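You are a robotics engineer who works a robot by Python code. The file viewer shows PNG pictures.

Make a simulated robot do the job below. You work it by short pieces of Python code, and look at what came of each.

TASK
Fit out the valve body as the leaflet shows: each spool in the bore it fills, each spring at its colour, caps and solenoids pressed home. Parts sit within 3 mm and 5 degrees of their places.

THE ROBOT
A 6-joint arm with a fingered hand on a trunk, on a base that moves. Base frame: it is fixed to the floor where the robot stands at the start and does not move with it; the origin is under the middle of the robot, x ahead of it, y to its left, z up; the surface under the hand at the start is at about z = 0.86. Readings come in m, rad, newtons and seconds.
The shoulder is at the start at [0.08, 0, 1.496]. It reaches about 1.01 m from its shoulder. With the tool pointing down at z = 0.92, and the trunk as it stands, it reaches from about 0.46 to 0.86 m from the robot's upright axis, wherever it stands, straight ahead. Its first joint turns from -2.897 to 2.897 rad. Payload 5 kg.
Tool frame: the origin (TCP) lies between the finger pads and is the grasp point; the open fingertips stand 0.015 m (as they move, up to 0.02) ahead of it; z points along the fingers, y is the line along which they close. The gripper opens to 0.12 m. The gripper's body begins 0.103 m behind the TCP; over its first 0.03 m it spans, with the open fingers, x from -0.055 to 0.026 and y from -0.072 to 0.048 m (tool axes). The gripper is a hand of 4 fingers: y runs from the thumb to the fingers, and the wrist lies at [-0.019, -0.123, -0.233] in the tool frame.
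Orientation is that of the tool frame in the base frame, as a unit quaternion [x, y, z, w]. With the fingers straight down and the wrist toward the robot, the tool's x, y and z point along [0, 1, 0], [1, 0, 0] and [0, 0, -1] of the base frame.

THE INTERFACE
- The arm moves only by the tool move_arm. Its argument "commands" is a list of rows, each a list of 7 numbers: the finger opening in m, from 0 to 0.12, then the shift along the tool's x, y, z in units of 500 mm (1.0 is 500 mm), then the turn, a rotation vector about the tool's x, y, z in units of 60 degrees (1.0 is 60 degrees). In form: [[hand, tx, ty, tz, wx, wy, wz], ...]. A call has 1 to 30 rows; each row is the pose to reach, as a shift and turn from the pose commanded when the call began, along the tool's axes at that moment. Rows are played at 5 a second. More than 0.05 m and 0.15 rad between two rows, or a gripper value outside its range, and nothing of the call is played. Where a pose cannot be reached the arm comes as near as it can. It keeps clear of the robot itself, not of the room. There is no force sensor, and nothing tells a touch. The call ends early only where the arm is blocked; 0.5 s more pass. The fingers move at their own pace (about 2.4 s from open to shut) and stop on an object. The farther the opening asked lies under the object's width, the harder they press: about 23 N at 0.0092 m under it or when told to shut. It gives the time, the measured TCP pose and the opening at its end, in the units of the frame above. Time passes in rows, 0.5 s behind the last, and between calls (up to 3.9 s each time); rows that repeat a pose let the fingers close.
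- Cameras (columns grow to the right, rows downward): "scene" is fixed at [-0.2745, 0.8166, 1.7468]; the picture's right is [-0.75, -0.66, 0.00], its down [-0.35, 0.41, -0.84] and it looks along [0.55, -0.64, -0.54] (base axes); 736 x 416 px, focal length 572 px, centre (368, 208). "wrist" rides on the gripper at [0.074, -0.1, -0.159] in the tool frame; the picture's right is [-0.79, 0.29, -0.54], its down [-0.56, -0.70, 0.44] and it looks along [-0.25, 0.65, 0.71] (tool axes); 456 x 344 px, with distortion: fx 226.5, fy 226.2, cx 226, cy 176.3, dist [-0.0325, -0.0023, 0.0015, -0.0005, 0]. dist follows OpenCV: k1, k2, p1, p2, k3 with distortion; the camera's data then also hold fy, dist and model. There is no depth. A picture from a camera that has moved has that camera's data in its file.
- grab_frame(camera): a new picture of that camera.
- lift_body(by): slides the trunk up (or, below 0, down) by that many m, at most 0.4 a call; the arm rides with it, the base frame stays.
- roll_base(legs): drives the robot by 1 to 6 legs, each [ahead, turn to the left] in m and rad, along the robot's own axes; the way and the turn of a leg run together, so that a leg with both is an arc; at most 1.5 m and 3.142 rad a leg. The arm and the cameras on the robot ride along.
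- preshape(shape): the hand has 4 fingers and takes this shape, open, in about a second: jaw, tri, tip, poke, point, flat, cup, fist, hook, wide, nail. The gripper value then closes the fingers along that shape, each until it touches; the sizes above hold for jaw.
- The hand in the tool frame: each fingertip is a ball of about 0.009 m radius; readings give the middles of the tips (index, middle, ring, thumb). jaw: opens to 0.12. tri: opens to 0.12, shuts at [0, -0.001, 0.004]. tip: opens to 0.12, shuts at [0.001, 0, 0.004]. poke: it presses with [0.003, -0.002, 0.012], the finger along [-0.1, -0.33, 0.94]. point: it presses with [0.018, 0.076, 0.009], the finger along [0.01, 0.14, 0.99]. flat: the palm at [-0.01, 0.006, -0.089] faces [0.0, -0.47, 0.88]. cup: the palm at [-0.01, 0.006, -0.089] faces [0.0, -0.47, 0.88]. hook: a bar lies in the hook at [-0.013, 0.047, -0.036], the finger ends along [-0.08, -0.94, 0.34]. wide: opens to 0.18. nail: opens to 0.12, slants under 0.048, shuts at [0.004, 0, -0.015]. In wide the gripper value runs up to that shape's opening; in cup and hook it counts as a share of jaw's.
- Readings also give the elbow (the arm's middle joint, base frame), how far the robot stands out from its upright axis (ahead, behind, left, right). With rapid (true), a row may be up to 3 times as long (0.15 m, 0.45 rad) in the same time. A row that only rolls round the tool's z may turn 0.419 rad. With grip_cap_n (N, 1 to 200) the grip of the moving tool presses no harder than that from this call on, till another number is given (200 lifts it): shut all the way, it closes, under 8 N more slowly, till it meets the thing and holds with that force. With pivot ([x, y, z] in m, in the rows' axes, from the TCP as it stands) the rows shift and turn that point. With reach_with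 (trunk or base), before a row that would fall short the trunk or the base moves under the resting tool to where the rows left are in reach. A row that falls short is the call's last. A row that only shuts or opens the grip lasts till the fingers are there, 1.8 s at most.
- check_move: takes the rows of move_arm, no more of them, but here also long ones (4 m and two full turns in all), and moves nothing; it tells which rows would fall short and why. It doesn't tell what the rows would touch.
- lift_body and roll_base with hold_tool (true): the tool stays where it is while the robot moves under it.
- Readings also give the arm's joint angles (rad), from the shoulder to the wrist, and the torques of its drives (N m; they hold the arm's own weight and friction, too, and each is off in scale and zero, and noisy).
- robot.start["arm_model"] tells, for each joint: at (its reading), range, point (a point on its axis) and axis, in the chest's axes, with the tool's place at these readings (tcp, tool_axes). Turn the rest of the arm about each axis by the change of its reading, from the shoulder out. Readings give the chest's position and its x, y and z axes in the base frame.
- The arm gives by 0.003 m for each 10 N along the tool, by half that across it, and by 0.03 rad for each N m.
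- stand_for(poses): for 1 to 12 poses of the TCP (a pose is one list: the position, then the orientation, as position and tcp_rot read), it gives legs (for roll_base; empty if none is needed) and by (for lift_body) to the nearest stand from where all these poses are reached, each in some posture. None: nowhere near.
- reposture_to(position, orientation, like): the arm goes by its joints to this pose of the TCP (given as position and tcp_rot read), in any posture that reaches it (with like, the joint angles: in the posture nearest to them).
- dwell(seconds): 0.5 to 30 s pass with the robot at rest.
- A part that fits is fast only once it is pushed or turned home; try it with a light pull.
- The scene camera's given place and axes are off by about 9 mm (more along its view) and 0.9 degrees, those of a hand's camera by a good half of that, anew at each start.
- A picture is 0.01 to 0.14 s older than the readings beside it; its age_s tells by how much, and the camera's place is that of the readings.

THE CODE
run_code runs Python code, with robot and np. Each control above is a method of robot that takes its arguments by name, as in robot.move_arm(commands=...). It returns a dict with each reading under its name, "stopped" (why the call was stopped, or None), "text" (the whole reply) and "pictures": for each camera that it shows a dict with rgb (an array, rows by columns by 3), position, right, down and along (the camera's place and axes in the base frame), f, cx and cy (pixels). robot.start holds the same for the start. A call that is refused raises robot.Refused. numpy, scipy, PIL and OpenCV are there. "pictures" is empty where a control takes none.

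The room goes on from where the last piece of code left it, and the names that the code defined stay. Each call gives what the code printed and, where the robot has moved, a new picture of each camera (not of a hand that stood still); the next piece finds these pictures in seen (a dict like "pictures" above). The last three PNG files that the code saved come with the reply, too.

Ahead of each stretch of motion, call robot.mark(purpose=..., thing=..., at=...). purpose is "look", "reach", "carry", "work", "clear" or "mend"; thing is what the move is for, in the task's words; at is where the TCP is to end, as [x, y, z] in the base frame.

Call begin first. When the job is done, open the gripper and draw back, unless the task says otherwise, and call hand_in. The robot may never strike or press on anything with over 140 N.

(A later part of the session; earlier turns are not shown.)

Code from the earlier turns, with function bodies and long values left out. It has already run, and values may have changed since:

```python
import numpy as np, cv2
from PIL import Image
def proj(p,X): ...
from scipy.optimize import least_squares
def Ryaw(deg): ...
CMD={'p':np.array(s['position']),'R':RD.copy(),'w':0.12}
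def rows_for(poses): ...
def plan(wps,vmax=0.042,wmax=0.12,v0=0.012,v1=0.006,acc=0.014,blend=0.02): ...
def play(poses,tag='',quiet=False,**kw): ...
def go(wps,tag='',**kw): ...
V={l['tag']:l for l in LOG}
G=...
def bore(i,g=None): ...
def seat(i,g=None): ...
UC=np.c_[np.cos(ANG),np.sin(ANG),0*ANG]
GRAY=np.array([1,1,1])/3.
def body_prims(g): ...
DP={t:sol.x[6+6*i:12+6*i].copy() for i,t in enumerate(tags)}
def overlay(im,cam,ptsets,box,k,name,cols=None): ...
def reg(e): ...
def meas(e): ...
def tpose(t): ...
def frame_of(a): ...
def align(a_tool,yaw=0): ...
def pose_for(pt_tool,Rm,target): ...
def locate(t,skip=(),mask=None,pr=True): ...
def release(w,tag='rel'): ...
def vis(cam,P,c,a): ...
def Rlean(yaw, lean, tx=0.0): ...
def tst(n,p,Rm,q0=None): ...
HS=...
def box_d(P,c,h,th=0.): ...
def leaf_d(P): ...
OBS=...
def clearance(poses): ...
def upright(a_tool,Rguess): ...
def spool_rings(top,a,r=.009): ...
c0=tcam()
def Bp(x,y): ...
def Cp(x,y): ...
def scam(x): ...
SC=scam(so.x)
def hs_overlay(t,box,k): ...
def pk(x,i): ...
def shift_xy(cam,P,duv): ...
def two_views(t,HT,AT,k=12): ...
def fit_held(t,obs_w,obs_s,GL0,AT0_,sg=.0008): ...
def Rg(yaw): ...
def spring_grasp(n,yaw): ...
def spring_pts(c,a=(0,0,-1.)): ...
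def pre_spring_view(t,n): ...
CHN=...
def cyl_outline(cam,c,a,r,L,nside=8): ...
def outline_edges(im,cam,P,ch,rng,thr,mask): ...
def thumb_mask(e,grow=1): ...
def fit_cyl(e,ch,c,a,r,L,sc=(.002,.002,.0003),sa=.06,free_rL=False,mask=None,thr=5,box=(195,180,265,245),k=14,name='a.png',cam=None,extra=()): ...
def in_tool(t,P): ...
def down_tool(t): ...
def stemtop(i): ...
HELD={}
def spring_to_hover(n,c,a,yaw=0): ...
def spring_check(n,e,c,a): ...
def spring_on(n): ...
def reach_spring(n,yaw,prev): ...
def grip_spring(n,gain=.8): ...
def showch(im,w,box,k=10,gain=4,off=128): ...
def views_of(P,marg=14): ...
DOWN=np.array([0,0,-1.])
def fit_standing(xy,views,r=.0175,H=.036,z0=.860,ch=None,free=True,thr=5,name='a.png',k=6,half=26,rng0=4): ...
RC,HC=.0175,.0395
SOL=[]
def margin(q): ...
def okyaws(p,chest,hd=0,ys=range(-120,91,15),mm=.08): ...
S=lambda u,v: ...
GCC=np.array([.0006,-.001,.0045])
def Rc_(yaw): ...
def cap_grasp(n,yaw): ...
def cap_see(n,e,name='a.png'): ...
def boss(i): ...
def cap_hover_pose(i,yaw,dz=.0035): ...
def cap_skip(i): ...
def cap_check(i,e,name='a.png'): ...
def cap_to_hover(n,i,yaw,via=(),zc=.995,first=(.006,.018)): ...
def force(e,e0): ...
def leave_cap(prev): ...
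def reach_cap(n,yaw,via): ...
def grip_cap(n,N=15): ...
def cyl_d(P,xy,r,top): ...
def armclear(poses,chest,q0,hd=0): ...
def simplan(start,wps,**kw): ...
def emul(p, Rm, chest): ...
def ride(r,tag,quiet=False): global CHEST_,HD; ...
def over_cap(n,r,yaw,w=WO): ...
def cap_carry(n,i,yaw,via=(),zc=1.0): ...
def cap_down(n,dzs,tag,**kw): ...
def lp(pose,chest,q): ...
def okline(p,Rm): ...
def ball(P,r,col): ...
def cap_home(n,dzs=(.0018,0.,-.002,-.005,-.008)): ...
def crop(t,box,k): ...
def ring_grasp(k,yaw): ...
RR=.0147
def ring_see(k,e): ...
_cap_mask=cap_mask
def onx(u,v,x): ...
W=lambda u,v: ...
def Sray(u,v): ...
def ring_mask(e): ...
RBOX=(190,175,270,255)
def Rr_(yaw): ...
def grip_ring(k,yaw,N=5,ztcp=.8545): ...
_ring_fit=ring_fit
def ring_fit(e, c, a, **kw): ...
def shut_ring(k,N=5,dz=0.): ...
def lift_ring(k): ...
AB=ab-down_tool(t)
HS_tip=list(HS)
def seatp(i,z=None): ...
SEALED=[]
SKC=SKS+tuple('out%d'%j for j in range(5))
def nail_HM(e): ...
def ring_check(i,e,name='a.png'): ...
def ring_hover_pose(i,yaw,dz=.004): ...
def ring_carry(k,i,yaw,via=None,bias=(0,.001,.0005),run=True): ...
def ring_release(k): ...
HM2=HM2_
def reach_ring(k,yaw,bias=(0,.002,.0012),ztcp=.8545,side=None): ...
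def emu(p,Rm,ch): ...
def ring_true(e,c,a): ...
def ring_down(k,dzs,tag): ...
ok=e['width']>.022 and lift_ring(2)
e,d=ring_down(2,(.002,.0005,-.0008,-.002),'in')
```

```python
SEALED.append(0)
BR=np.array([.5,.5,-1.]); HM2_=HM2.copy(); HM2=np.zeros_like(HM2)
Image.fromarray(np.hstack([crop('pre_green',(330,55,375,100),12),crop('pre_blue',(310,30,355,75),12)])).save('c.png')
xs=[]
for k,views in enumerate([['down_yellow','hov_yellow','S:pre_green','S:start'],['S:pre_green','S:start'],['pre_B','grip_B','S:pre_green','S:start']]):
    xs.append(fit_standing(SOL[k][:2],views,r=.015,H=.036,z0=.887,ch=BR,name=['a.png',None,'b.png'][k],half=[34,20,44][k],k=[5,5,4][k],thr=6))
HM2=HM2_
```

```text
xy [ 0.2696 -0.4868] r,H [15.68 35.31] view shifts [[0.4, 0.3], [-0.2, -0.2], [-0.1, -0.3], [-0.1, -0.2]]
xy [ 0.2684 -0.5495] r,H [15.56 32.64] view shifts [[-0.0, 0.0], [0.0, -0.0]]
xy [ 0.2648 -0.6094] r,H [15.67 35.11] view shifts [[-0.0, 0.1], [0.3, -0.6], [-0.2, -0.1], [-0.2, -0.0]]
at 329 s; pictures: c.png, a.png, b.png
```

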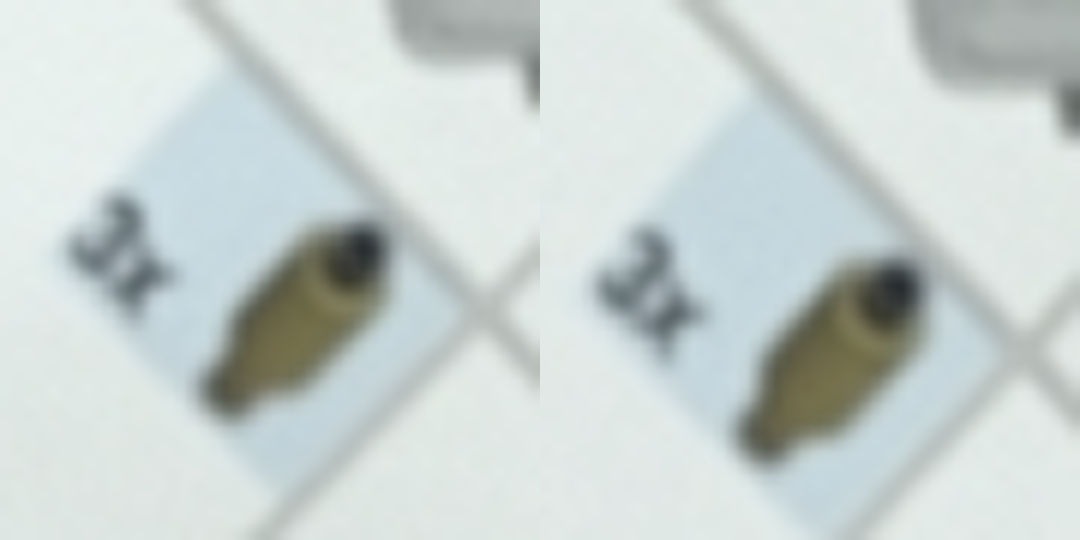

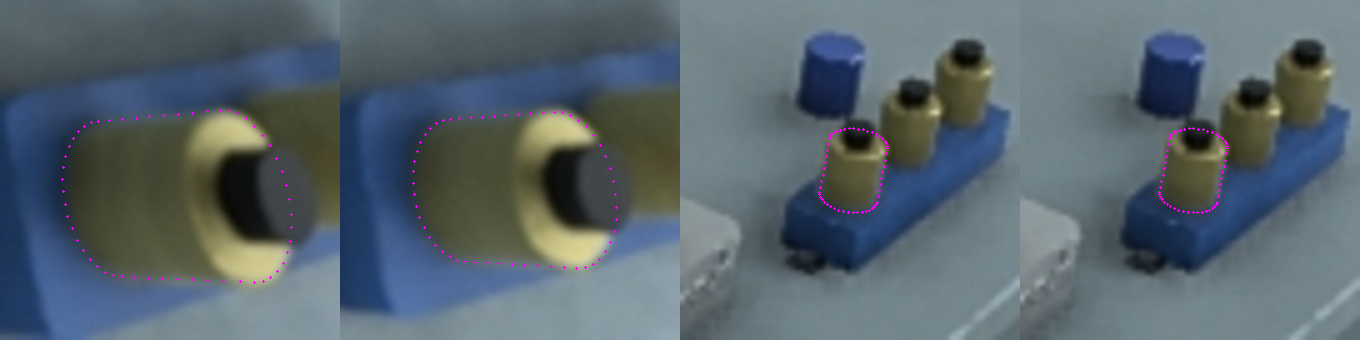

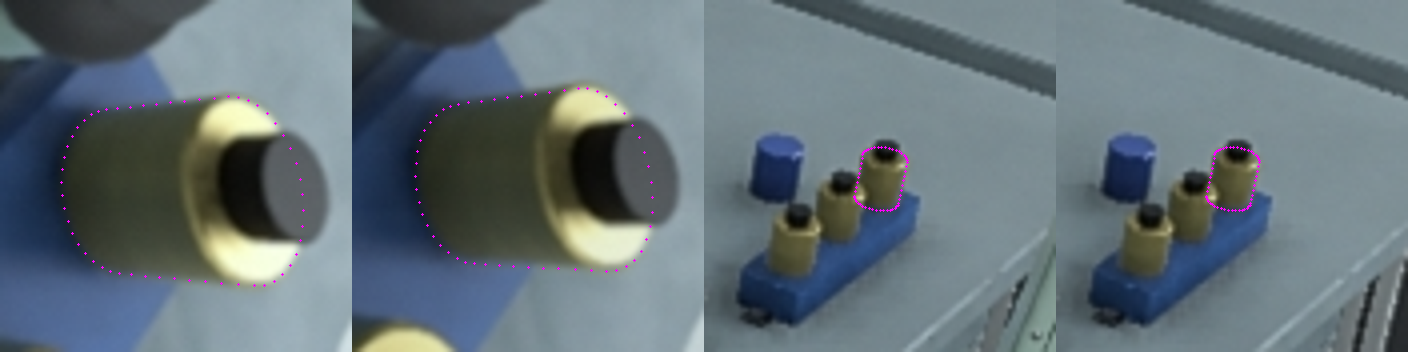

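```python
RS,HSO,ZSO=.0158,.036,.9222; RK,LK=.009,.012; RN,LN=.008,.025; WS=.050
SOLXY=[np.array([.2696,-.4858]),np.array([.2672,-.5475]),np.array([.2648,-.6092])]
cap_mask=_cap_mask; HS[:]=HS_tip
SBOX=(175,175,265,260)
def inside(poly,uv): return np.array([cv2.pointPolygonTest(poly.astype(np.float32),(float(u),float(v)),True) for u,v in uv])
def sol_fit(e,c,a,sc=(.002,.002,.0004),sa=.03,nose=False,free=False,name='a.png',k=9,extra=()):
    im=e['pictures']['wrist']['rgb']; mask=cap_mask(e); a=np.array(a,float); a/=np.linalg.norm(a); u,v,_=frame_of(a)
    un=lambda x:(c+x[:3],(a+u*x[3]+v*x[4])/np.linalg.norm(a+u*x[3]+v*x[4]))
    def parts(x):
        c_,a_=un(x); return [cyl_outline(c0,c_,a_,RS+x[5],HSO+x[6]),cyl_outline(c0,c_-a_*(LK+x[8]),a_,RK+x[7],LK+x[8],nside=3),cyl_outline(c0,c_+a_*(HSO+x[6]),a_,RN+x[9],LN+x[10],nside=8)]
    x=np.zeros(11); sg=np.array([.002,.004,.002,.003,.002,.005]) if free else np.array([.0002,.0003,.0002,.0003,.0002,.0004])
    for it in range(4):
        P=parts(x); U=[proj(c0,p) for p in P]; rng=3 if it<2 else 1.5; obs=[]
        e_,n_,ok,_=outline_edges(im,c0,P[0],BR,rng,5,mask); obs.append((e_,n_,ok&(inside(U[1],U[0])<-2.5)))
        e_,n_,ok,_=outline_edges(im,c0,P[1],-GRAY,rng,8,mask); obs.append((e_,n_,ok))
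        e_,n_,ok,_=outline_edges(im,c0,P[2],BR,rng,4,mask); obs.append((e_,n_,ok&(inside(U[0],U[2])<-2)&nose))
        if nose: obs[0]=(obs[0][0],obs[0][1],obs[0][2]&(inside(U[2],U[0])<-1.5))
        f=lambda x:np.concatenate([np.sum((proj(c0,p[o[2]])-o[0][o[2]])*o[1][o[2]],1)/.5 for p,o in zip(parts(x),obs) if o[2].any()]+[x[:3]/np.array(sc),x[3:5]/sa,x[5:]/sg])
        so=least_squares(f,x,loss='soft_l1',x_scale=1e-3); x=so.x
    c2,a2=un(x); n=[int(o[2].sum()) for o in obs]; print('sol top',(c2*1000).round(2),'axis',a2.round(3),'d(r,L,rk,Lk,rn,Ln)',(x[5:]*1000).round(2),n,'rms',(so.fun[:sum(n)].std()*.5).round(2))
    if name:
        I=overlay(im,c0,parts(x)[:3 if nose else 2]+list(extra),SBOX,k,None,cols=[(255,0,255)]*(3 if nose else 2)+[(255,255,0)]*len(extra))
        for o in obs:
            for uu,vv in o[0][o[2]]: cv2.circle(I,(int((uu-SBOX[0])*k),int((vv-SBOX[1])*k)),2,(0,255,255),-1)
        Image.fromarray(I).save(name)
    return c2,a2,x[5:]
def sol_grasp(k,yaw): return pose_for(GCC,Rc_(yaw),np.r_[SOLXY[k],ZSO-.012])
def sol_see(k,e,free=False):
    t=e['tag']; DP[t]=meas(e)[0]; ct_=in_tool(t,np.r_[SOLXY[k],ZSO]); print('DP',(DP[t][:3]*1000).round(1),'predicted top in tool',(ct_*1000).round(2))
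    c,a,dd=sol_fit(e,ct_,down_tool(t),sc=(.003,.003,.0003),sa=.003,free=free)
    p_,R_=tpose(t); SOLXY[k]=(p_+R_@c)[:2]; dx=c+a*.012-GCC; dx[2]=0; print('solenoid at',SOLXY[k].round(4),'offset from grip centre',(dx*1000).round(2)); HELD.update(c=c,a=a,dx=dx); return dd
e=go([(np.r_[CMD['p'][:2],.95],CMD['R'],.038),(np.r_[CMD['p'][0],CMD['p'][1]-.04,.975],Ryaw(-88),.038)],'up_r2',v1=.012,blend=.015)
tp=sol_grasp(0,-45)-[0,.001,.0005]; Rm=Rc_(-45)
robot.mark(purpose='reach',thing='solenoid',at=tp.tolist())
r=robot.preshape(shape='tip'); CMD['w']=.12
ps=plan([(np.array([.29,-.40,.975]),Rc_(-60),.06),(tp+[0,0,.055],Rm,WS),(tp,Rm,WS)],blend=.02,v1=.005,acc=.011)
t=robot.check_move(commands=rows_for(ps))['text'].split('\n')[0]; print(len(ps),t,clearance(ps))
if 'every row' in t: e=reg(play(ps,'pre_s0')); dd=sol_see(0,e,True)
```

```text
t 330.7 stopped None pos [0.3184, -0.2186, 0.9755] err mm [-1.2  1.3  0.5] rot err deg [-0.23  0.11  0.41] w 0.0386
12 every row is in reach {'table': (85, 11, 11), 'body': (90, 11, 2), 'stems': (76, 0, 5), 'rack': (219, 0, 2), 'leaflet': (229, 0, 0), 'sol': (10, 11, 11), 'wall': (415, 0, 0)}
t 334.3 stopped None pos [0.2714, -0.4864, 0.9141] err mm [ 1.4  1.6 -0.1] rot err deg [ 0.14 -0.29  0.38] w 0.0491
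DP [ 1.4  0.3 -0.1] predicted top in tool [ 0.19 -2.85 -8.1 ]
sol top [ 0.55 -1.34 -8.1 ] axis [-0.003  0.029  1.   ] d(r,L,rk,Lk,rn,Ln) [-0.07 -0.09 -0.69 -0.7   0.    0.  ] [35, 36, 0] rms 0.29
solenoid at [ 0.2709 -0.4866] offset from grip centre [-0.09  0.01  0.  ]
at 334 s; pictures: scene, wrist, a.png
```

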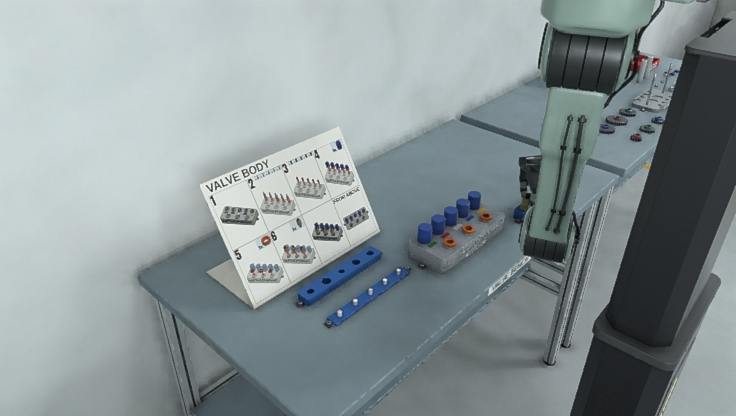

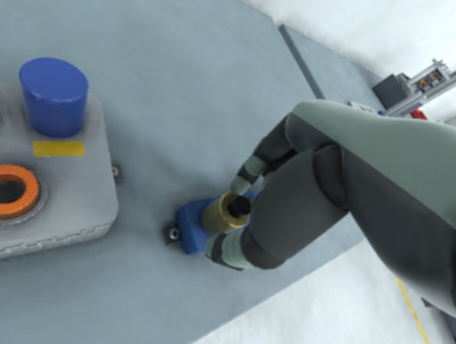

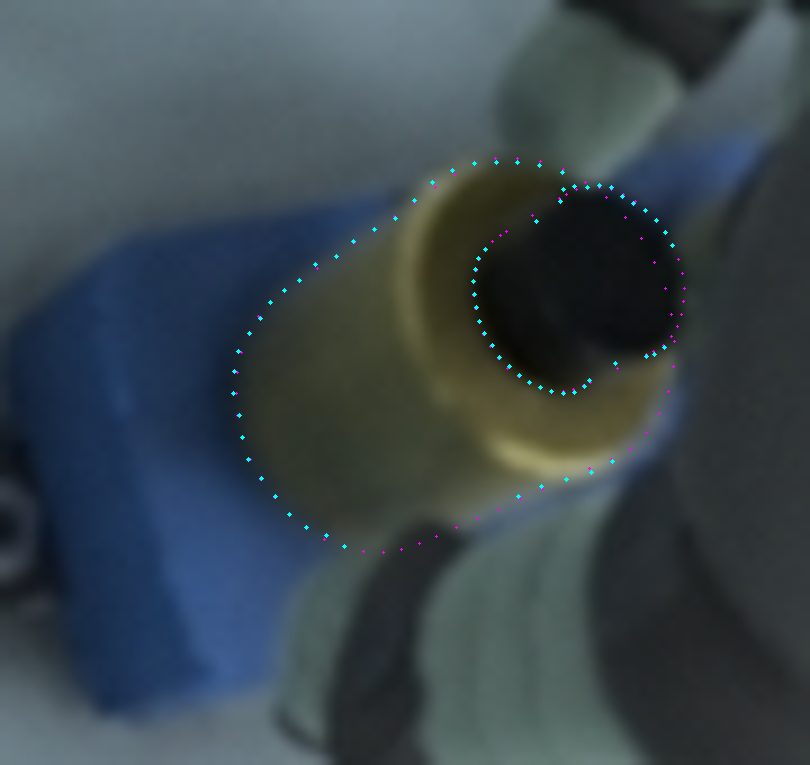

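```python
RK,LK=.0083,.0113; ZRT=G['zt']+.0107; FILLED=[]
def grip_sol(k,N=18):
    dx=HELD['dx']*[.7,.7,0]; Rm=CMD['R']; t2=CMD['p'].copy(); rows=[]
    if abs(HELD['dx'][0])>.001 or abs(HELD['dx'][1])>.0015: t2=t2+Rm@dx; rows=[(t2,Rm,.044)]
    e=reg(play(rows+[(t2,Rm,0.)],'grip_s%d'%k,grip_cap_n=N)); ft=np.array(e['fingertips'])[[0,3]]; print(ft.tolist())
    t=e['tag']; DP[t]=meas(e)[0]; c=in_tool(t,np.r_[SOLXY[k],ZSO]); c[2]=(c[2]+HELD['c'][2])/2
    c,a,_=sol_fit(e,c,HELD['a'],sc=(.002,.002,.0004),name='c.png',k=7); HELD.update(c=c,a=a)
    return .022<e['width']<.034 and abs(a[0])<.1 and abs(a[1]-.03)<.1
def sol_HM(e):
    m=HM2.copy(); cv2.fillPoly(m,[cv2.convexHull(np.round(np.vstack([proj(c0,cyl_outline(c0,HELD['c']-HELD['a']*LK,HELD['a'],RS+.003,HSO+LK)),proj(c0,cyl_outline(c0,HELD['c'],HELD['a'],RN+.003,HSO+LN+.002))])).astype(np.int32))],1); return m
_body_prims=body_prims
def body_prims(g):
    o=_body_prims(g)
    for i in range(5): o['captop%d'%i]=(bore(i,g)*[1,1,0]+[0,0,g['zt']+HC]+UC*RC,UC,CHN['blue'],-1)
    return o
def sol_skip(): return SKC+tuple('hole%d'%j for j in range(3))+tuple('captop%d'%j for j in range(5))
def sol_check(i,e,nose=True,free=False,name='a.png'):
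    t=e['tag']; print(e['fingertips'][0],e['fingertips'][3]); c,a=HELD['c'],HELD['a']
    p_,R_=locate(t,skip=sol_skip()+tuple('rim%d'%j for j in range(3)),mask=sol_HM(e))
    ex=[(P-p_)@R_ for P in(seatp(i,ZRT-.0005)+UC*.0092,seatp(i,ZRT-.002)+UC*RR)]
    c2,a2,dd=sol_fit(e,c,a,nose=nose,free=free,extra=ex,name=name)
    tip=p_+R_@(c2+a2*(HSO+LN))-seatp(i,ZRT); bot=p_+R_@(c2+a2*HSO)-seatp(i,ZRT)
    print('nose tip - seal top',(tip*1000).round(2),'body bottom',(bot*1000).round(2),'tilt',(R_@a2).round(3),'torques',e['joint torques'])
    return c2,a2,tip,bot,dd
def sol_carry(k,i,yaw,dz=.004,bias=(-.0005,.0005,.0008),free=False):
    c,a=HELD['c'],HELD['a']; Rm=align(a,yaw); hv=pose_for(c+a*(HSO+LN),Rm,seatp(i,ZRT+dz))-np.array(bias)
    p0,Rs=CMD['p'].copy(),CMD['R'].copy(); poses=[(p0+[0,0,h],Rs,0.) for h in(.005,.014,.026,.040)]; CMD['p']=poses[-1][0].copy()
    d=hv-p0; d[2]=0; d/=np.linalg.norm(d)
    poses+=plan([(np.r_[p0[:2]+d[:2]*.025,.992],Rs,0.),(np.r_[hv[:2]-d[:2]*.004,.996],Rm,0.),(hv,Rm,0.)],blend=.02,v0=.018,acc=.008,v1=.003); CMD['p']=p0
    t=robot.check_move(commands=rows_for(poses))['text'].split('\n')[0]; print(len(poses),t,clearance(poses[4:]))
    if 'every row' not in t: return None
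    robot.mark(purpose='carry',thing='solenoid into its seat',at=(hv-[0,0,LN+dz]).tolist())
    e=reg(play(poses,'hov_s%d'%k)); c2,a2,tip,bot,dd=sol_check(i,e,free=free); HELD.update(c=c2,a=a2,yaw=yaw,i=i,dd=dd); return e
if grip_sol(0): e=sol_carry(0,0,0,dz=.007,free=True)
```

```text
t 336.2 stopped None pos [0.2713, -0.4862, 0.914] err mm [ 1.3  1.8 -0.2] rot err deg [-0.01 -0.23  0.39] w 0.0274
[[0.0008, 0.0212, 0.005], [0.0008, -0.0239, 0.0035]]
sol top [ 0.82  0.08 -8.14] axis [-0.01  0.02  1.  ] d(r,L,rk,Lk,rn,Ln) [ 0.   -0.02  0.05 -0.15  0.    0.  ] [26, 35, 0] rms 0.36
17 every row is in reach {'table': (139, 0, 11), 'body': (101, 12, 11), 'stems': (61, 12, 6), 'rack': (190, 12, 5), 'leaflet': (218, 12, 7), 'sol': (63, 0, 11), 'wall': (459, 12, 5)}
t 340.1 stopped None pos [0.3203, -0.1788, 0.9766] err mm [-2.1  1.6  0.2] rot err deg [ 0.05 -0.16  0.32] w 0.0262
[0.0008, 0.0212, 0.005] [-0.0005, -0.0235, 0.0037]
located hov_s0 dp [-1.06  1.49  0.37] rot [ 0.14 -0.22  0.32] vs reading [0.74 0.04 0.32] [ 0.02 -0.02 -0.02] 51 0.18
sol top [ 1.52  0.05 -8.13] axis [-0.018 -0.006  1.   ] d(r,L,rk,Lk,rn,Ln) [-0.06 -0.42  0.04 -0.39 -1.4  -0.4 ] [17, 35, 11] rms 0.31
nose tip - seal top [-1.98  1.38  6.58] body bottom [-1.42  1.5  31.57] tilt [-0.022 -0.005 -1.   ] torques [-1.01, 7.91, 0.08, 10.8, 1.46, 1.06, -0.38]
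at 340 s; pictures: scene, wrist, c.png, a.png
```

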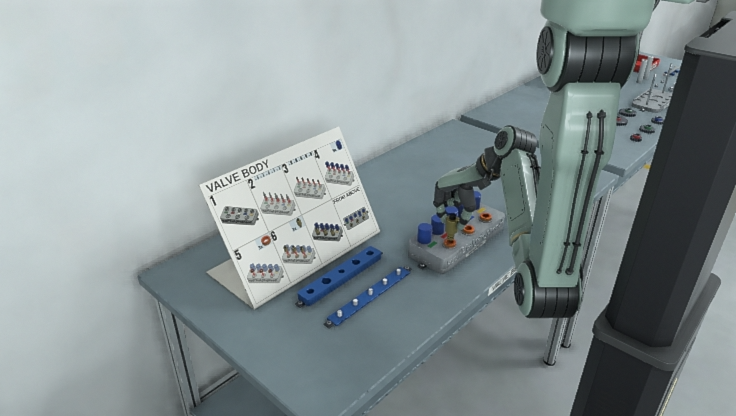

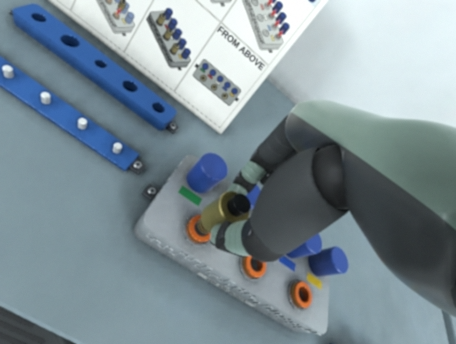

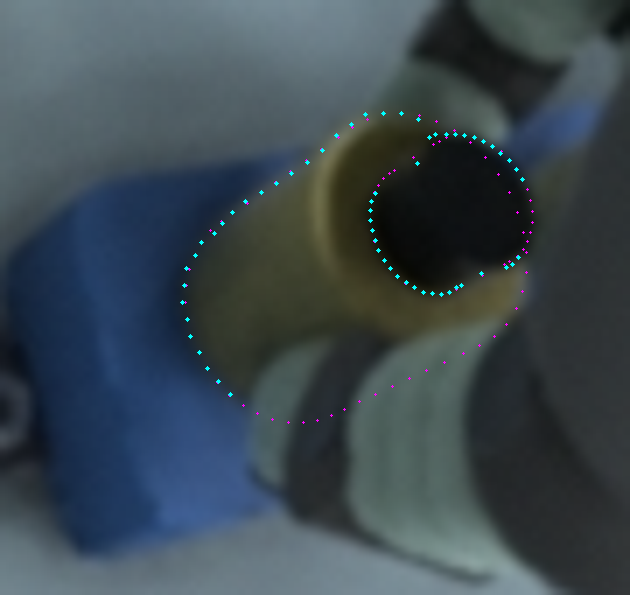

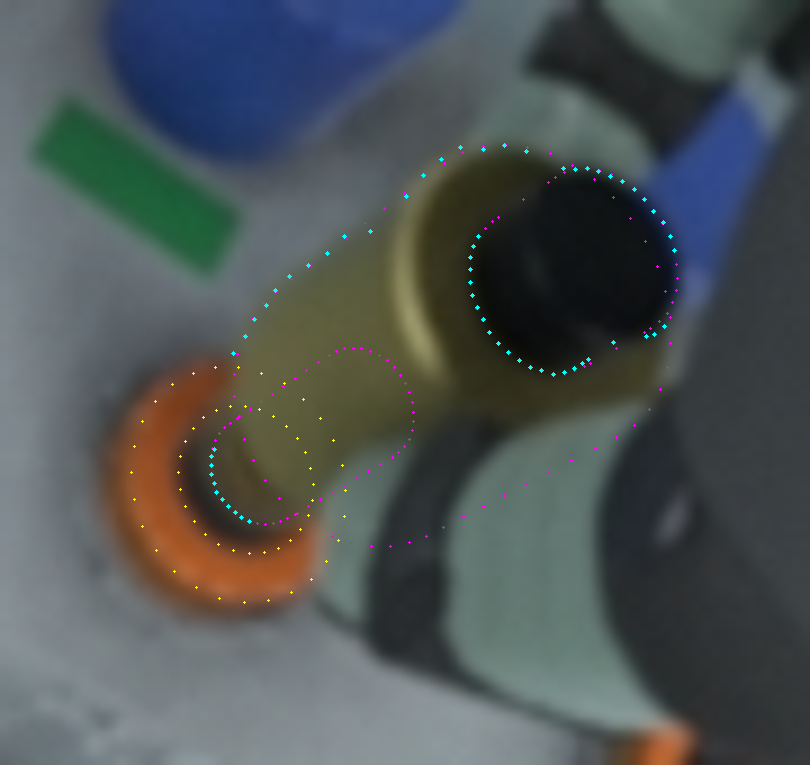

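```python
e=V['hov_s0']; t='hov_s0'; p_,R_=tpose(t); c,a=HELD['c'],HELD['a']
def ring_under(e,i,name='b.png'):
    global cap_mask,RBOX
    t=e['tag']; p_,R_=tpose(t); c,a=HELD['c'],HELD['a']; m=_cap_mask(e)
    for P in(cyl_outline(c0,c,a,RS+.0015,HSO+.001),cyl_outline(c0,c,a,RN+.001,HSO+LN)): cv2.fillPoly(m,[cv2.convexHull(np.round(proj(c0,P)).astype(np.int32))],1)
    old=cap_mask; cap_mask=lambda e:m; ob=RBOX; RBOX=(180,200,230,250); top=R_.T@(seatp(i,ZRT)-p_)
    try: c2,a2=_ring_fit(e,top,R_.T@DOWN+AB*.5,sc=(.002,.002,.0002),sa=.01,name=name,k=12)
    finally: cap_mask=old; RBOX=ob
    d=R_@(c2-top); print('seal seen - model',(d*1000).round(2)); return d
dr=ring_under(e,0)
W_=lambda P:p_+P@R_.T
Pw=[cyl_outline(SC,W_(c),R_@a,RS,HSO),cyl_outline(SC,W_(c+a*HSO),R_@a,RN,LN),cyl_outline(SC,seatp(0,ZRT),DOWN,RR,.008)]
A=overlay(e['pictures']['scene']['rgb'],SC,Pw,(435,210,470,255),18,None); B=overlay(e['pictures']['scene']['rgb'],SC,[],(435,210,470,255),18,None)
Image.fromarray(np.hstack([A,B])).save('c.png')
```

```text
ring top [-1.35  2.89 59.39] axis [ 0.003 -0.     1.   ] dr,dL,dri [-0.04 -0.1   0.67] 28 10 rms 0.45
seal seen - model [ 1.15 -0.32 -0.02]
at 340 s; pictures: b.png, c.png
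```

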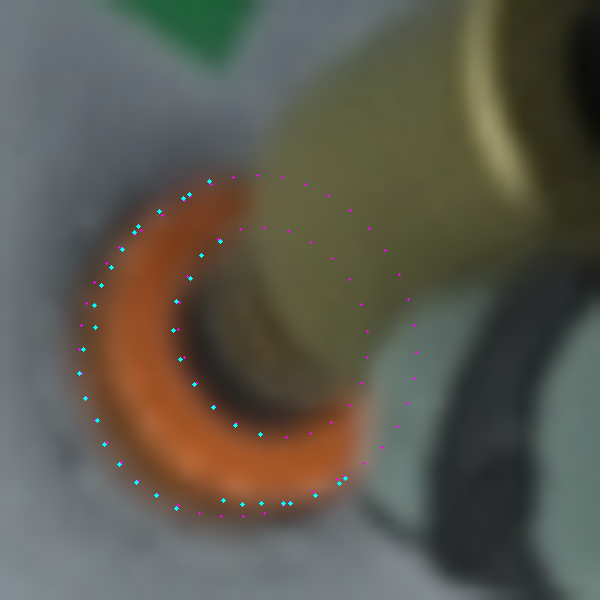

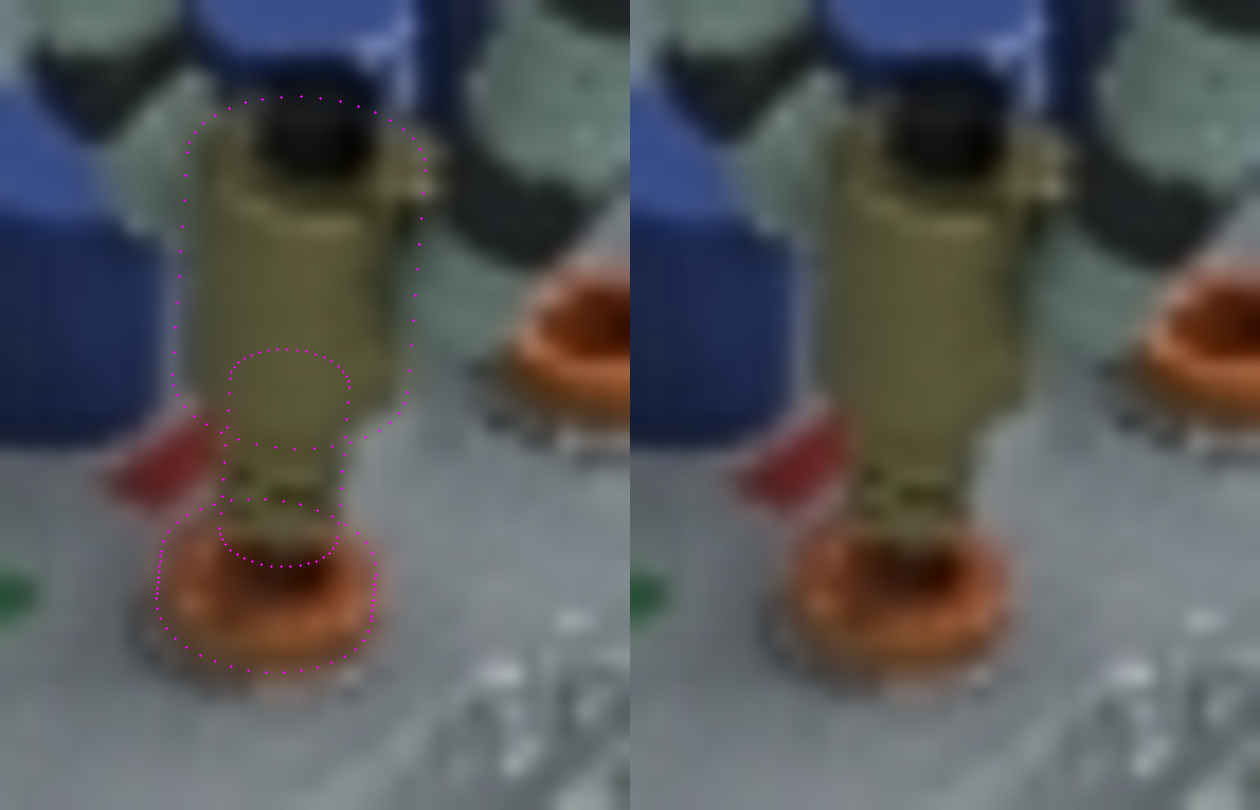

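```python
LN=.0225
c2,a2,tip,bot,dd=sol_check(0,V['hov_s0'],name=None); HELD.update(c=c2,a=a2)
HELD['off']=DP['hov_s0'][:3]*[1,1,.6]-[.0004,0,0]
def sol_down(k,dzs,tag,nose=False,**kw):
    i=HELD['i']; c,a=HELD['c'],HELD['a']; Rm=align(a,HELD['yaw']); t0=pose_for(c+a*(HSO+LN),Rm,seatp(i,ZRT))-HELD['off']
    e=reg(play([(t0+[0,0,dz],Rm,0.) for dz in dzs],tag+'_s%d'%k,**kw))
    c2,a2,tip,bot,dd=sol_check(i,e,nose=nose); print('slip',((c2-c)*1000).round(2),(a2-a).round(3),'force',force(e,V['hov_s%d'%k]).round(1)); return e,tip,bot,c2,a2
e,tip,bot,c2,a2=sol_down(0,(.006,.0035,.002),'near'); dr=ring_under(e,0)
```

```text
[0.0008, 0.0212, 0.005] [-0.0005, -0.0235, 0.0037]
located hov_s0 dp [-1.06  1.49  0.37] rot [ 0.14 -0.22  0.32] vs reading [0.74 0.04 0.32] [ 0.02 -0.02 -0.02] 51 0.18
sol top [ 1.52 -0.   -8.08] axis [-0.025  0.     1.   ] d(r,L,rk,Lk,rn,Ln) [ 0.01 -0.03 -0.04 -0.11 -0.06 -0.06] [17, 35, 10] rms 0.32
nose tip - seal top [-1.6   0.98  9.03] body bottom [-1.25  1.24 31.52] tilt [-0.016 -0.012 -1.   ] torques [-1.01, 7.91, 0.08, 10.8, 1.46, 1.06, -0.38]
t 341.0 stopped None pos [0.3229, -0.1807, 0.9712] err mm [-0.7  1.3  1.7] rot err deg [-0.03  0.24  0.33] w 0.0262
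[0.0008, 0.0212, 0.005] [-0.0005, -0.0235, 0.0037]
located near_s0 dp [-1.01  0.72  1.18] rot [0.04 0.15 0.36] vs reading [0.38 0.14 0.24] [-0.   -0.02  0.03] 54 0.21
sol top [ 1.55 -0.   -8.04] axis [-0.019 -0.004  1.   ] d(r,L,rk,Lk,rn,Ln) [-0.01 -0.   -0.03 -0.19  0.    0.  ] [16, 36, 0] rms 0.33
nose tip - seal top [ 0.06 -0.35  2.93] body bottom [ 0.21 -0.5  25.43] tilt [-0.007  0.007 -1.   ] torques [-1.28, 7.71, -0.25, 10.62, 1.42, 1.08, -0.36]
slip [ 0.03 -0.    0.03] [ 0.006 -0.004  0.   ] force [-0.5 -0.4  0.6]
ring top [ 0.29  0.93 53.38] axis [-0.01  -0.017  1.   ] dr,dL,dri [ 0.04 -0.07  1.01] 26 10 rms 0.45
seal seen - model [ 1.22 -0.45 -0.  ]
at 341 s; pictures: scene, wrist, a.png, b.png
```

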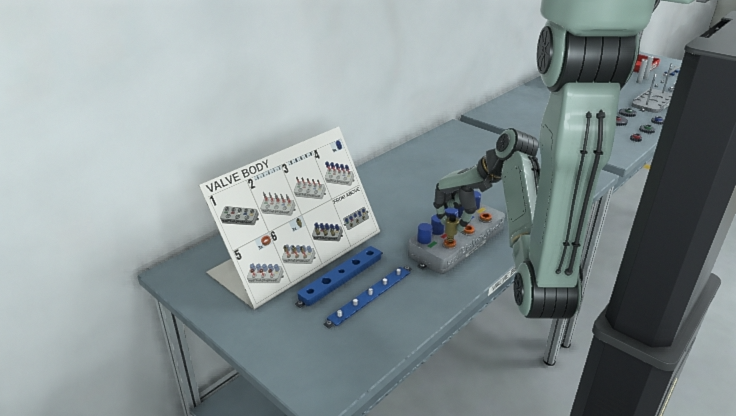

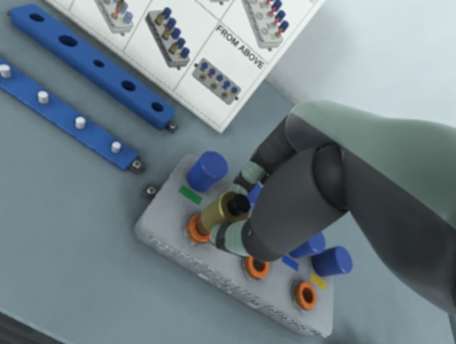

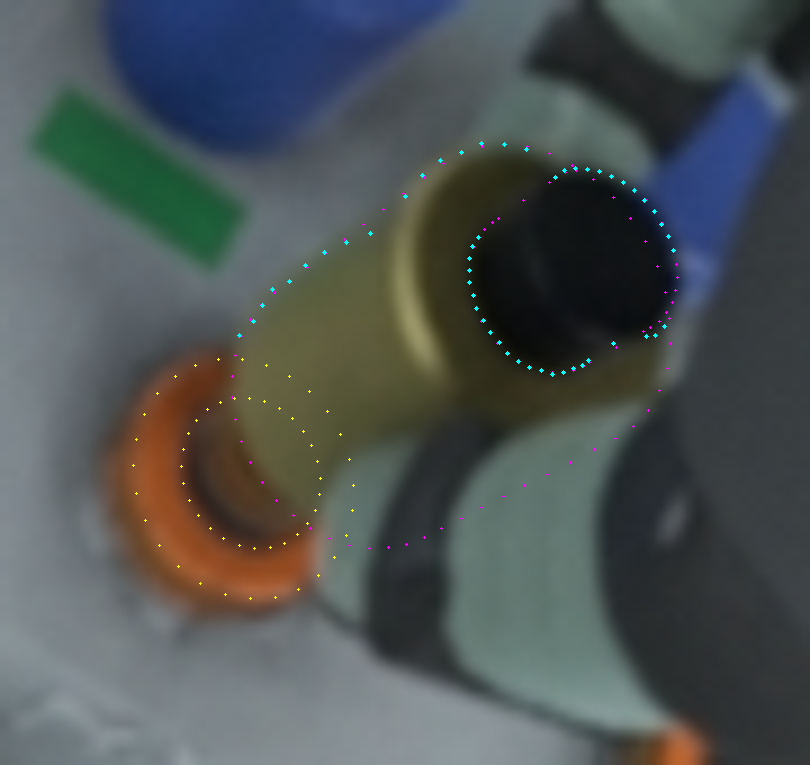

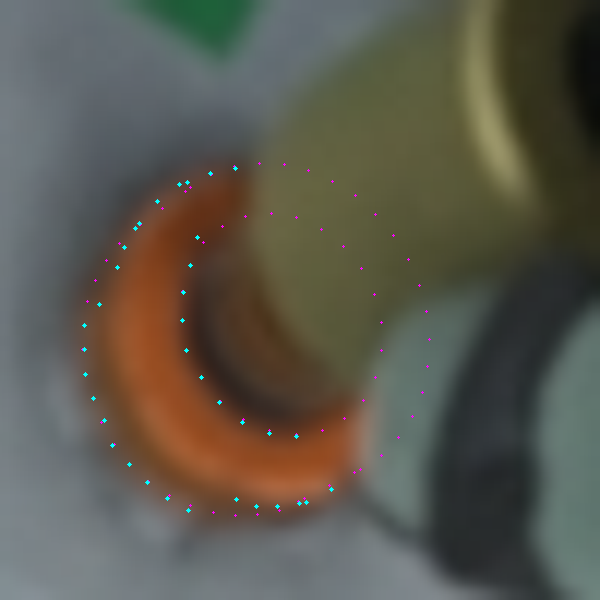

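```python
e0,tip,bot,c2,a2=sol_down(0,(0.,-.002,-.005,-.008,-.011,-.014,-.017),'in')
```

```text
t 342.7 stopped None pos [0.3239, -0.1812, 0.9517] err mm [0.3 0.8 1.2] rot err deg [-0.03  0.24  0.33] w 0.0261
[0.0008, 0.0212, 0.005] [-0.0005, -0.0235, 0.0037]
located in_s0 dp [-0.6   0.66  1.28] rot [0.   0.13 0.36] vs reading [-0.18 -0.21  0.1 ] [-0.   -0.01 -0.01] 60 0.21
sol top [ 1.96 -0.77 -8.23] axis [ 0.016 -0.115  0.993] d(r,L,rk,Lk,rn,Ln) [ 0.42  0.31 -0.03  0.07  0.    0.  ] [21, 39, 0] rms 0.37
nose tip - seal top [ -6.76   1.92 -15.32] body bottom [-4.13  1.03  7.  ] tilt [-0.117  0.04  -0.992] torques [-1.61, 7.74, -0.16, 10.6, 1.6, 1.11, -0.33]
slip [ 0.45 -0.77 -0.15] [ 0.04  -0.115 -0.006] force [-1.3 -0.9  0.7]
at 343 s; pictures: scene, wrist, a.png
```

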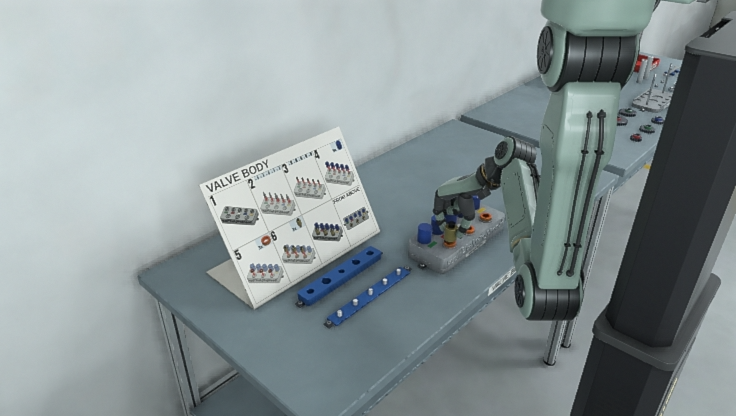

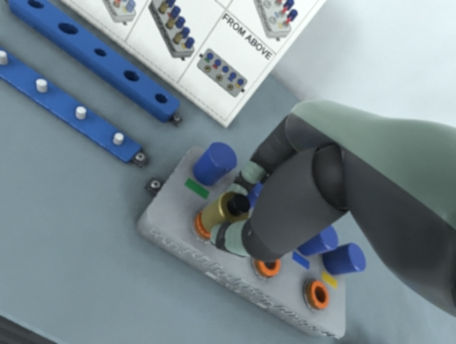

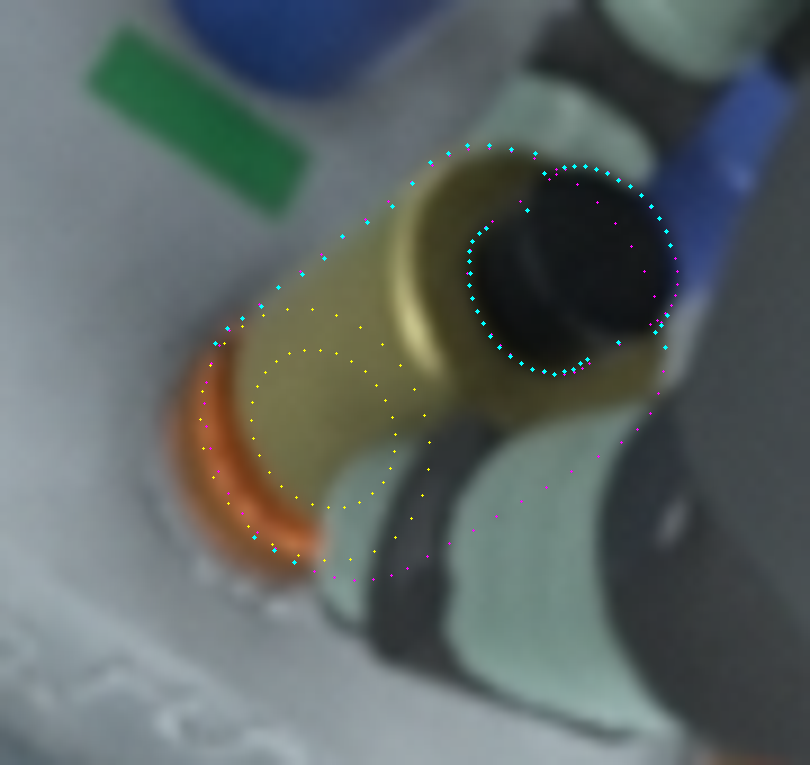

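```python
BR=np.array([-.6,1.6,-1.])
HELD['off'][2]=.0011
def sol_home(k):
    robot.mark(purpose='work',thing='press the solenoid home',at=(CMD['p']-[0,0,.006]).tolist())
    e,tip,bot,c2,a2=sol_down(k,(-.0205,-.024,-.0275,-.0305,-.033),'press'); f1=force(e,V['hov_s%d'%k]); z1=bot[2]
    e,tip,bot,c2,a2=sol_down(k,(-.028,-.0235,-.0192),'pull'); f2=force(e,V['hov_s%d'%k])
    print('press',f1[2].round(1),'pull',f2[2].round(1),'lag mm',((DP[e['tag']][2]-HELD['off'][2])*1000).round(1))
sol_home(0)
```

```text
t 343.9 stopped None pos [0.3223, -0.1806, 0.9418] err mm [-1.3  1.4  8.2] rot err deg [-0.11 -0.33  0.32] w 0.0277
[0.0008, 0.0212, 0.005] [-0.0005, -0.0235, 0.0037]
located press_s0 dp [-0.71  0.59  8.73] rot [-0.15 -0.28  0.34] vs reading [ 1.28 -0.35  0.46] [ 0.02 -0.02  0.  ] 61 0.22
sol top [ 1.    1.88 -8.16] axis [-0.033  0.01   0.999] d(r,L,rk,Lk,rn,Ln) [ 0.1  -0.04  0.12 -0.08  0.    0.  ] [23, 34, 0] rms 0.28
nose tip - seal top [  3.45  -2.   -25.28] body bottom [ 3.12 -1.76 -2.79] tilt [ 0.015 -0.011 -1.   ] torques [-1.57, 3.16, 0.15, 4.42, 0.04, -0.15, -0.61]
slip [-0.52  1.88 -0.08] [-0.008  0.01  -0.   ] force [-2.  -0.3 16.5]
t 344.8 stopped None pos [0.3229, -0.1804, 0.9436] err mm [-0.7  1.6 -3.8] rot err deg [0.13 0.4  0.33] w 0.0264
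[0.0008, 0.0212, 0.005] [-0.0005, -0.0235, 0.0037]
located pull_s0 dp [-0.92  0.83 -3.03] rot [0.08 0.28 0.36] vs reading [ 0.43 -0.06  0.96] [-0.02 -0.02  0.01] 61 0.24
sol top [ 1.64  0.65 -8.04] axis [-0.042  0.032  0.999] d(r,L,rk,Lk,rn,Ln) [-0.04 -0.06  0.01 -0.14  0.    0.  ] [23, 39, 0] rms 0.36
nose tip - seal top [  2.8   -1.46 -23.34] body bottom [ 2.19 -1.11 -0.85] tilt [ 0.027 -0.016 -1.   ] torques [-1.55, 10.15, 0.02, 13.87, 2.43, 1.13, -0.07]
slip [0.12 0.65 0.04] [-0.017  0.032 -0.001] force [ 0.1 -1.5 -8.4]
press 16.5 pull -8.4 lag mm -4.1
at 345 s; pictures: scene, wrist, a.png
```

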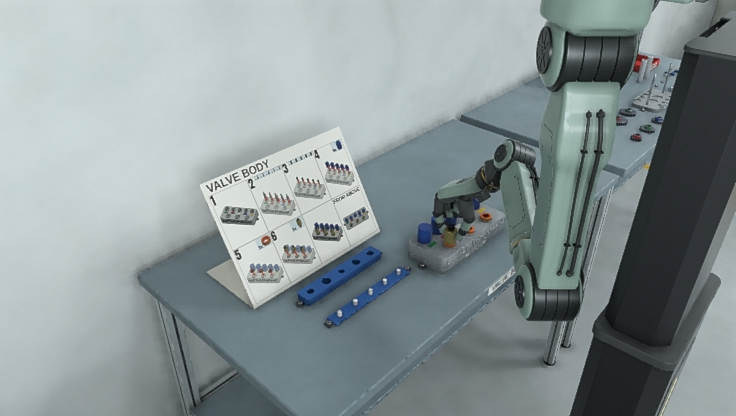

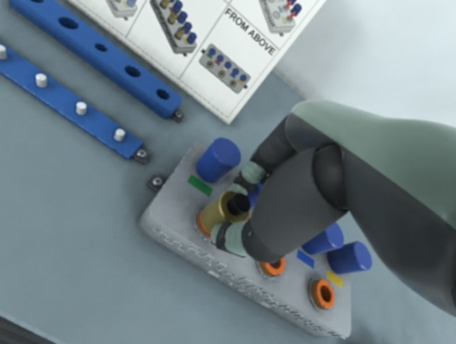

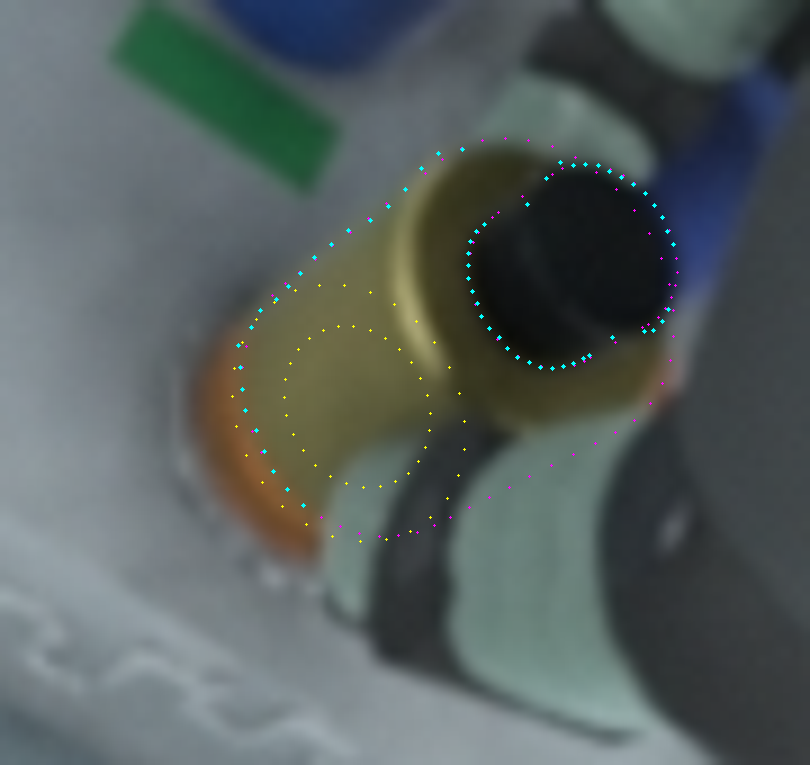

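```python
def leave_sol(k):
    robot.mark(purpose='clear',thing='solenoid',at=(CMD['p']+[0,0,.04]).tolist())
    e=reg(release(.046,'rel_s%d'%k)); t=e['tag']; i=HELD['i']; p_,R_=locate(t,skip=sol_skip()+tuple('rim%d'%j for j in range(3)),mask=sol_HM(e))
    top=R_.T@(seatp(i,ZRT+HSO)-p_); c,a,_=sol_fit(e,top,R_.T@DOWN,sc=(.0005,.0005,.003),name='c.png',k=7)
    print('released solenoid: off its place (mm)',((R_@(c-top))*1000).round(2),'axis',(R_@a).round(3)); FILLED.append(i)
def reach_sol(k,yaw):
    tp=sol_grasp(k,yaw)-[.001,.001,0]; Rm=Rc_(yaw); p0=CMD['p'].copy()
    OBS['sol']=lambda P:np.min([cyl_d(P,s_,.016,.936) for s_ in SOLXY[k+1:]]+[cyl_d(P,seat(i),.016,.966) for i in FILLED],0)
    ps=plan([(np.r_[p0[:2],.985],CMD['R'],.047),(np.r_[tp[0]+.004,tp[1]+.03,.98],Rm,WS),(tp+[0,0,.05],Rm,WS),(tp,Rm,WS)],blend=.018,v1=.005,acc=.012)
    t=robot.check_move(commands=rows_for(ps))['text'].split('\n')[0]; print(len(ps),t,clearance(ps))
    if 'every row' not in t: return None
    robot.mark(purpose='reach',thing='solenoid',at=tp.tolist())
    e=reg(play(ps,'pre_s%d'%k)); sol_see(k,e); return e
SOLXY[1]=SOLXY[1]+[.0006,-.0004]
leave_sol(0); e=reach_sol(1,-45)
```

```text
located rel_s0 dp [-0.67  0.85  1.19] rot [0.05 0.12 0.4 ] vs reading [ 1.5  -0.18  1.01] [ 0.01 -0.02  0.01] 60 0.23
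sol top [ 2.   -0.53 -5.03] axis [-0.04   0.028  0.999] d(r,L,rk,Lk,rn,Ln) [-0.27 -0.09  0.04 -0.34  0.    0.  ] [35, 39, 0] rms 0.38
released solenoid: off its place (mm) [ 0.26 -0.08  0.37] axis [ 0.026 -0.014 -1.   ]
15 every row is in reach {'table': (86, 14, 11), 'body': (83, 0, 11), 'stems': (44, 0, 6), 'rack': (179, 0, 5), 'leaflet': (210, 0, 7), 'sol': (10, 14, 6), 'wall': (459, 0, 6)}
t 349.7 stopped None pos [0.269, -0.5501, 0.9151] err mm [1.8 0.  0.4] rot err deg [0.01 0.03 0.43] w 0.0497
DP [ 1.5 -0.7 -0. ] predicted top in tool [ 1.48 -2.91 -7.46]
sol top [ 1.32 -1.75 -7.39] axis [-0.002  0.03   1.   ] d(r,L,rk,Lk,rn,Ln) [-0.09 -0.38  0.12 -0.37  0.    0.  ] [31, 41, 0] rms 0.3
solenoid at [ 0.2685 -0.5488] offset from grip centre [ 0.7  -0.39  0.  ]
at 350 s; pictures: scene, wrist, c.png, a.png
```

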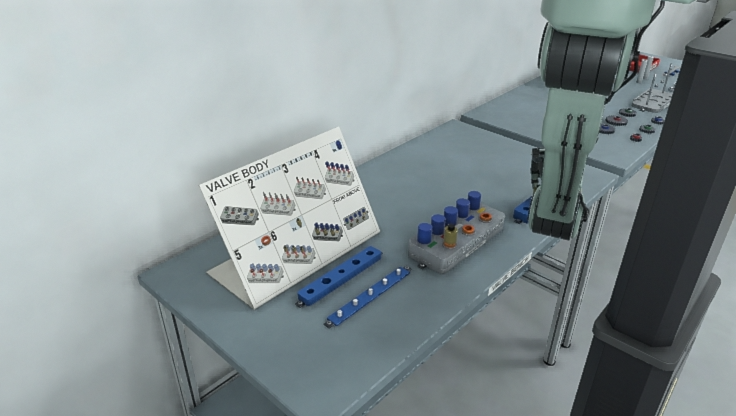

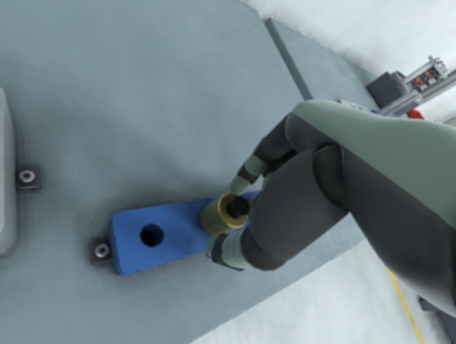

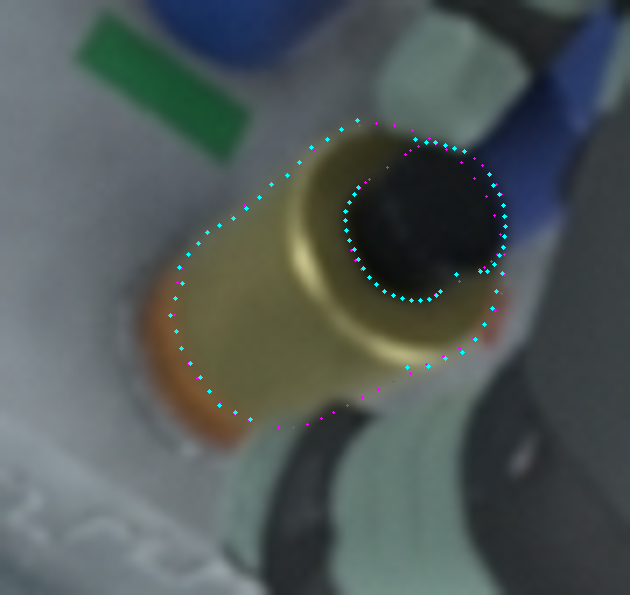

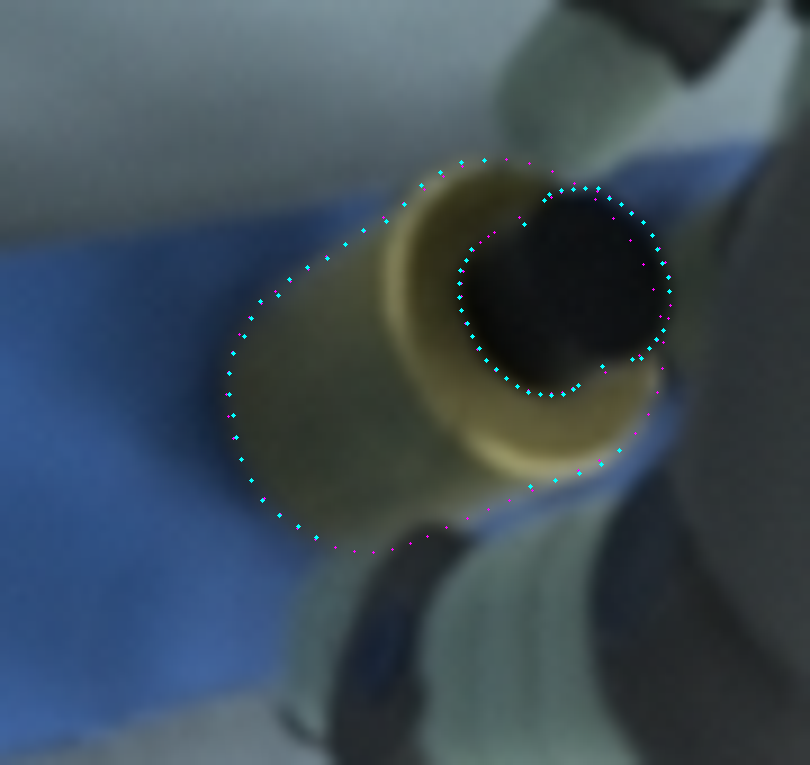

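```python
BR0=np.array([.5,.5,-1.]); BR1=np.array([-.6,1.6,-1.]); BR=BR0
if grip_sol(1): e=sol_carry(1,1,-35,dz=.004,bias=(-.0005,.0005,.0008))
```

```text
t 351.6 stopped None pos [0.2691, -0.5502, 0.9147] err mm [ 1.9 -0.1  0. ] rot err deg [0.01 0.03 0.43] w 0.0256
[[0.0017, 0.0189, 0.005], [0.0002, -0.0241, 0.0033]]
sol top [ 1.7  -2.13 -7.54] axis [-0.002  0.032  1.   ] d(r,L,rk,Lk,rn,Ln) [-0.04 -0.02 -0.01 -0.18  0.    0.  ] [27, 37, 0] rms 0.27
16 every row is in reach {'table': (141, 0, 11), 'body': (96, 11, 11), 'stems': (61, 11, 7), 'rack': (253, 11, 5), 'leaflet': (250, 11, 5), 'sol': (65, 0, 6), 'wall': (459, 11, 5)}
t 355.2 stopped None pos [0.3193, -0.2611, 0.9714] err mm [-0.7  0.7 -0. ] rot err deg [-0.09 -0.21  0.28] w 0.0234
[0.0021, 0.0205, 0.0049] [0.0012, -0.0253, 0.0028]
located hov_s1 dp [-0.68  0.1   0.27] rot [-0.03 -0.28  0.3 ] vs reading [ 0.47 -0.6   0.22] [ 0.   -0.01 -0.02] 53 0.23
sol top [ 3.08 -1.58 -7.44] axis [-0.026  0.018  0.999] d(r,L,rk,Lk,rn,Ln) [-0.1   0.03 -0.07 -0.25 -0.04 -0.08] [18, 43, 4] rms 0.37
nose tip - seal top [-0.18 -0.29  3.38] body bottom [ 0.28 -0.01 25.88] tilt [-0.02  -0.012 -1.   ] torques [-2.05, 9.23, -0.28, 11.2, 0.71, 1.52, -0.27]
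at 355 s; pictures: scene, wrist, c.png, a.png
```

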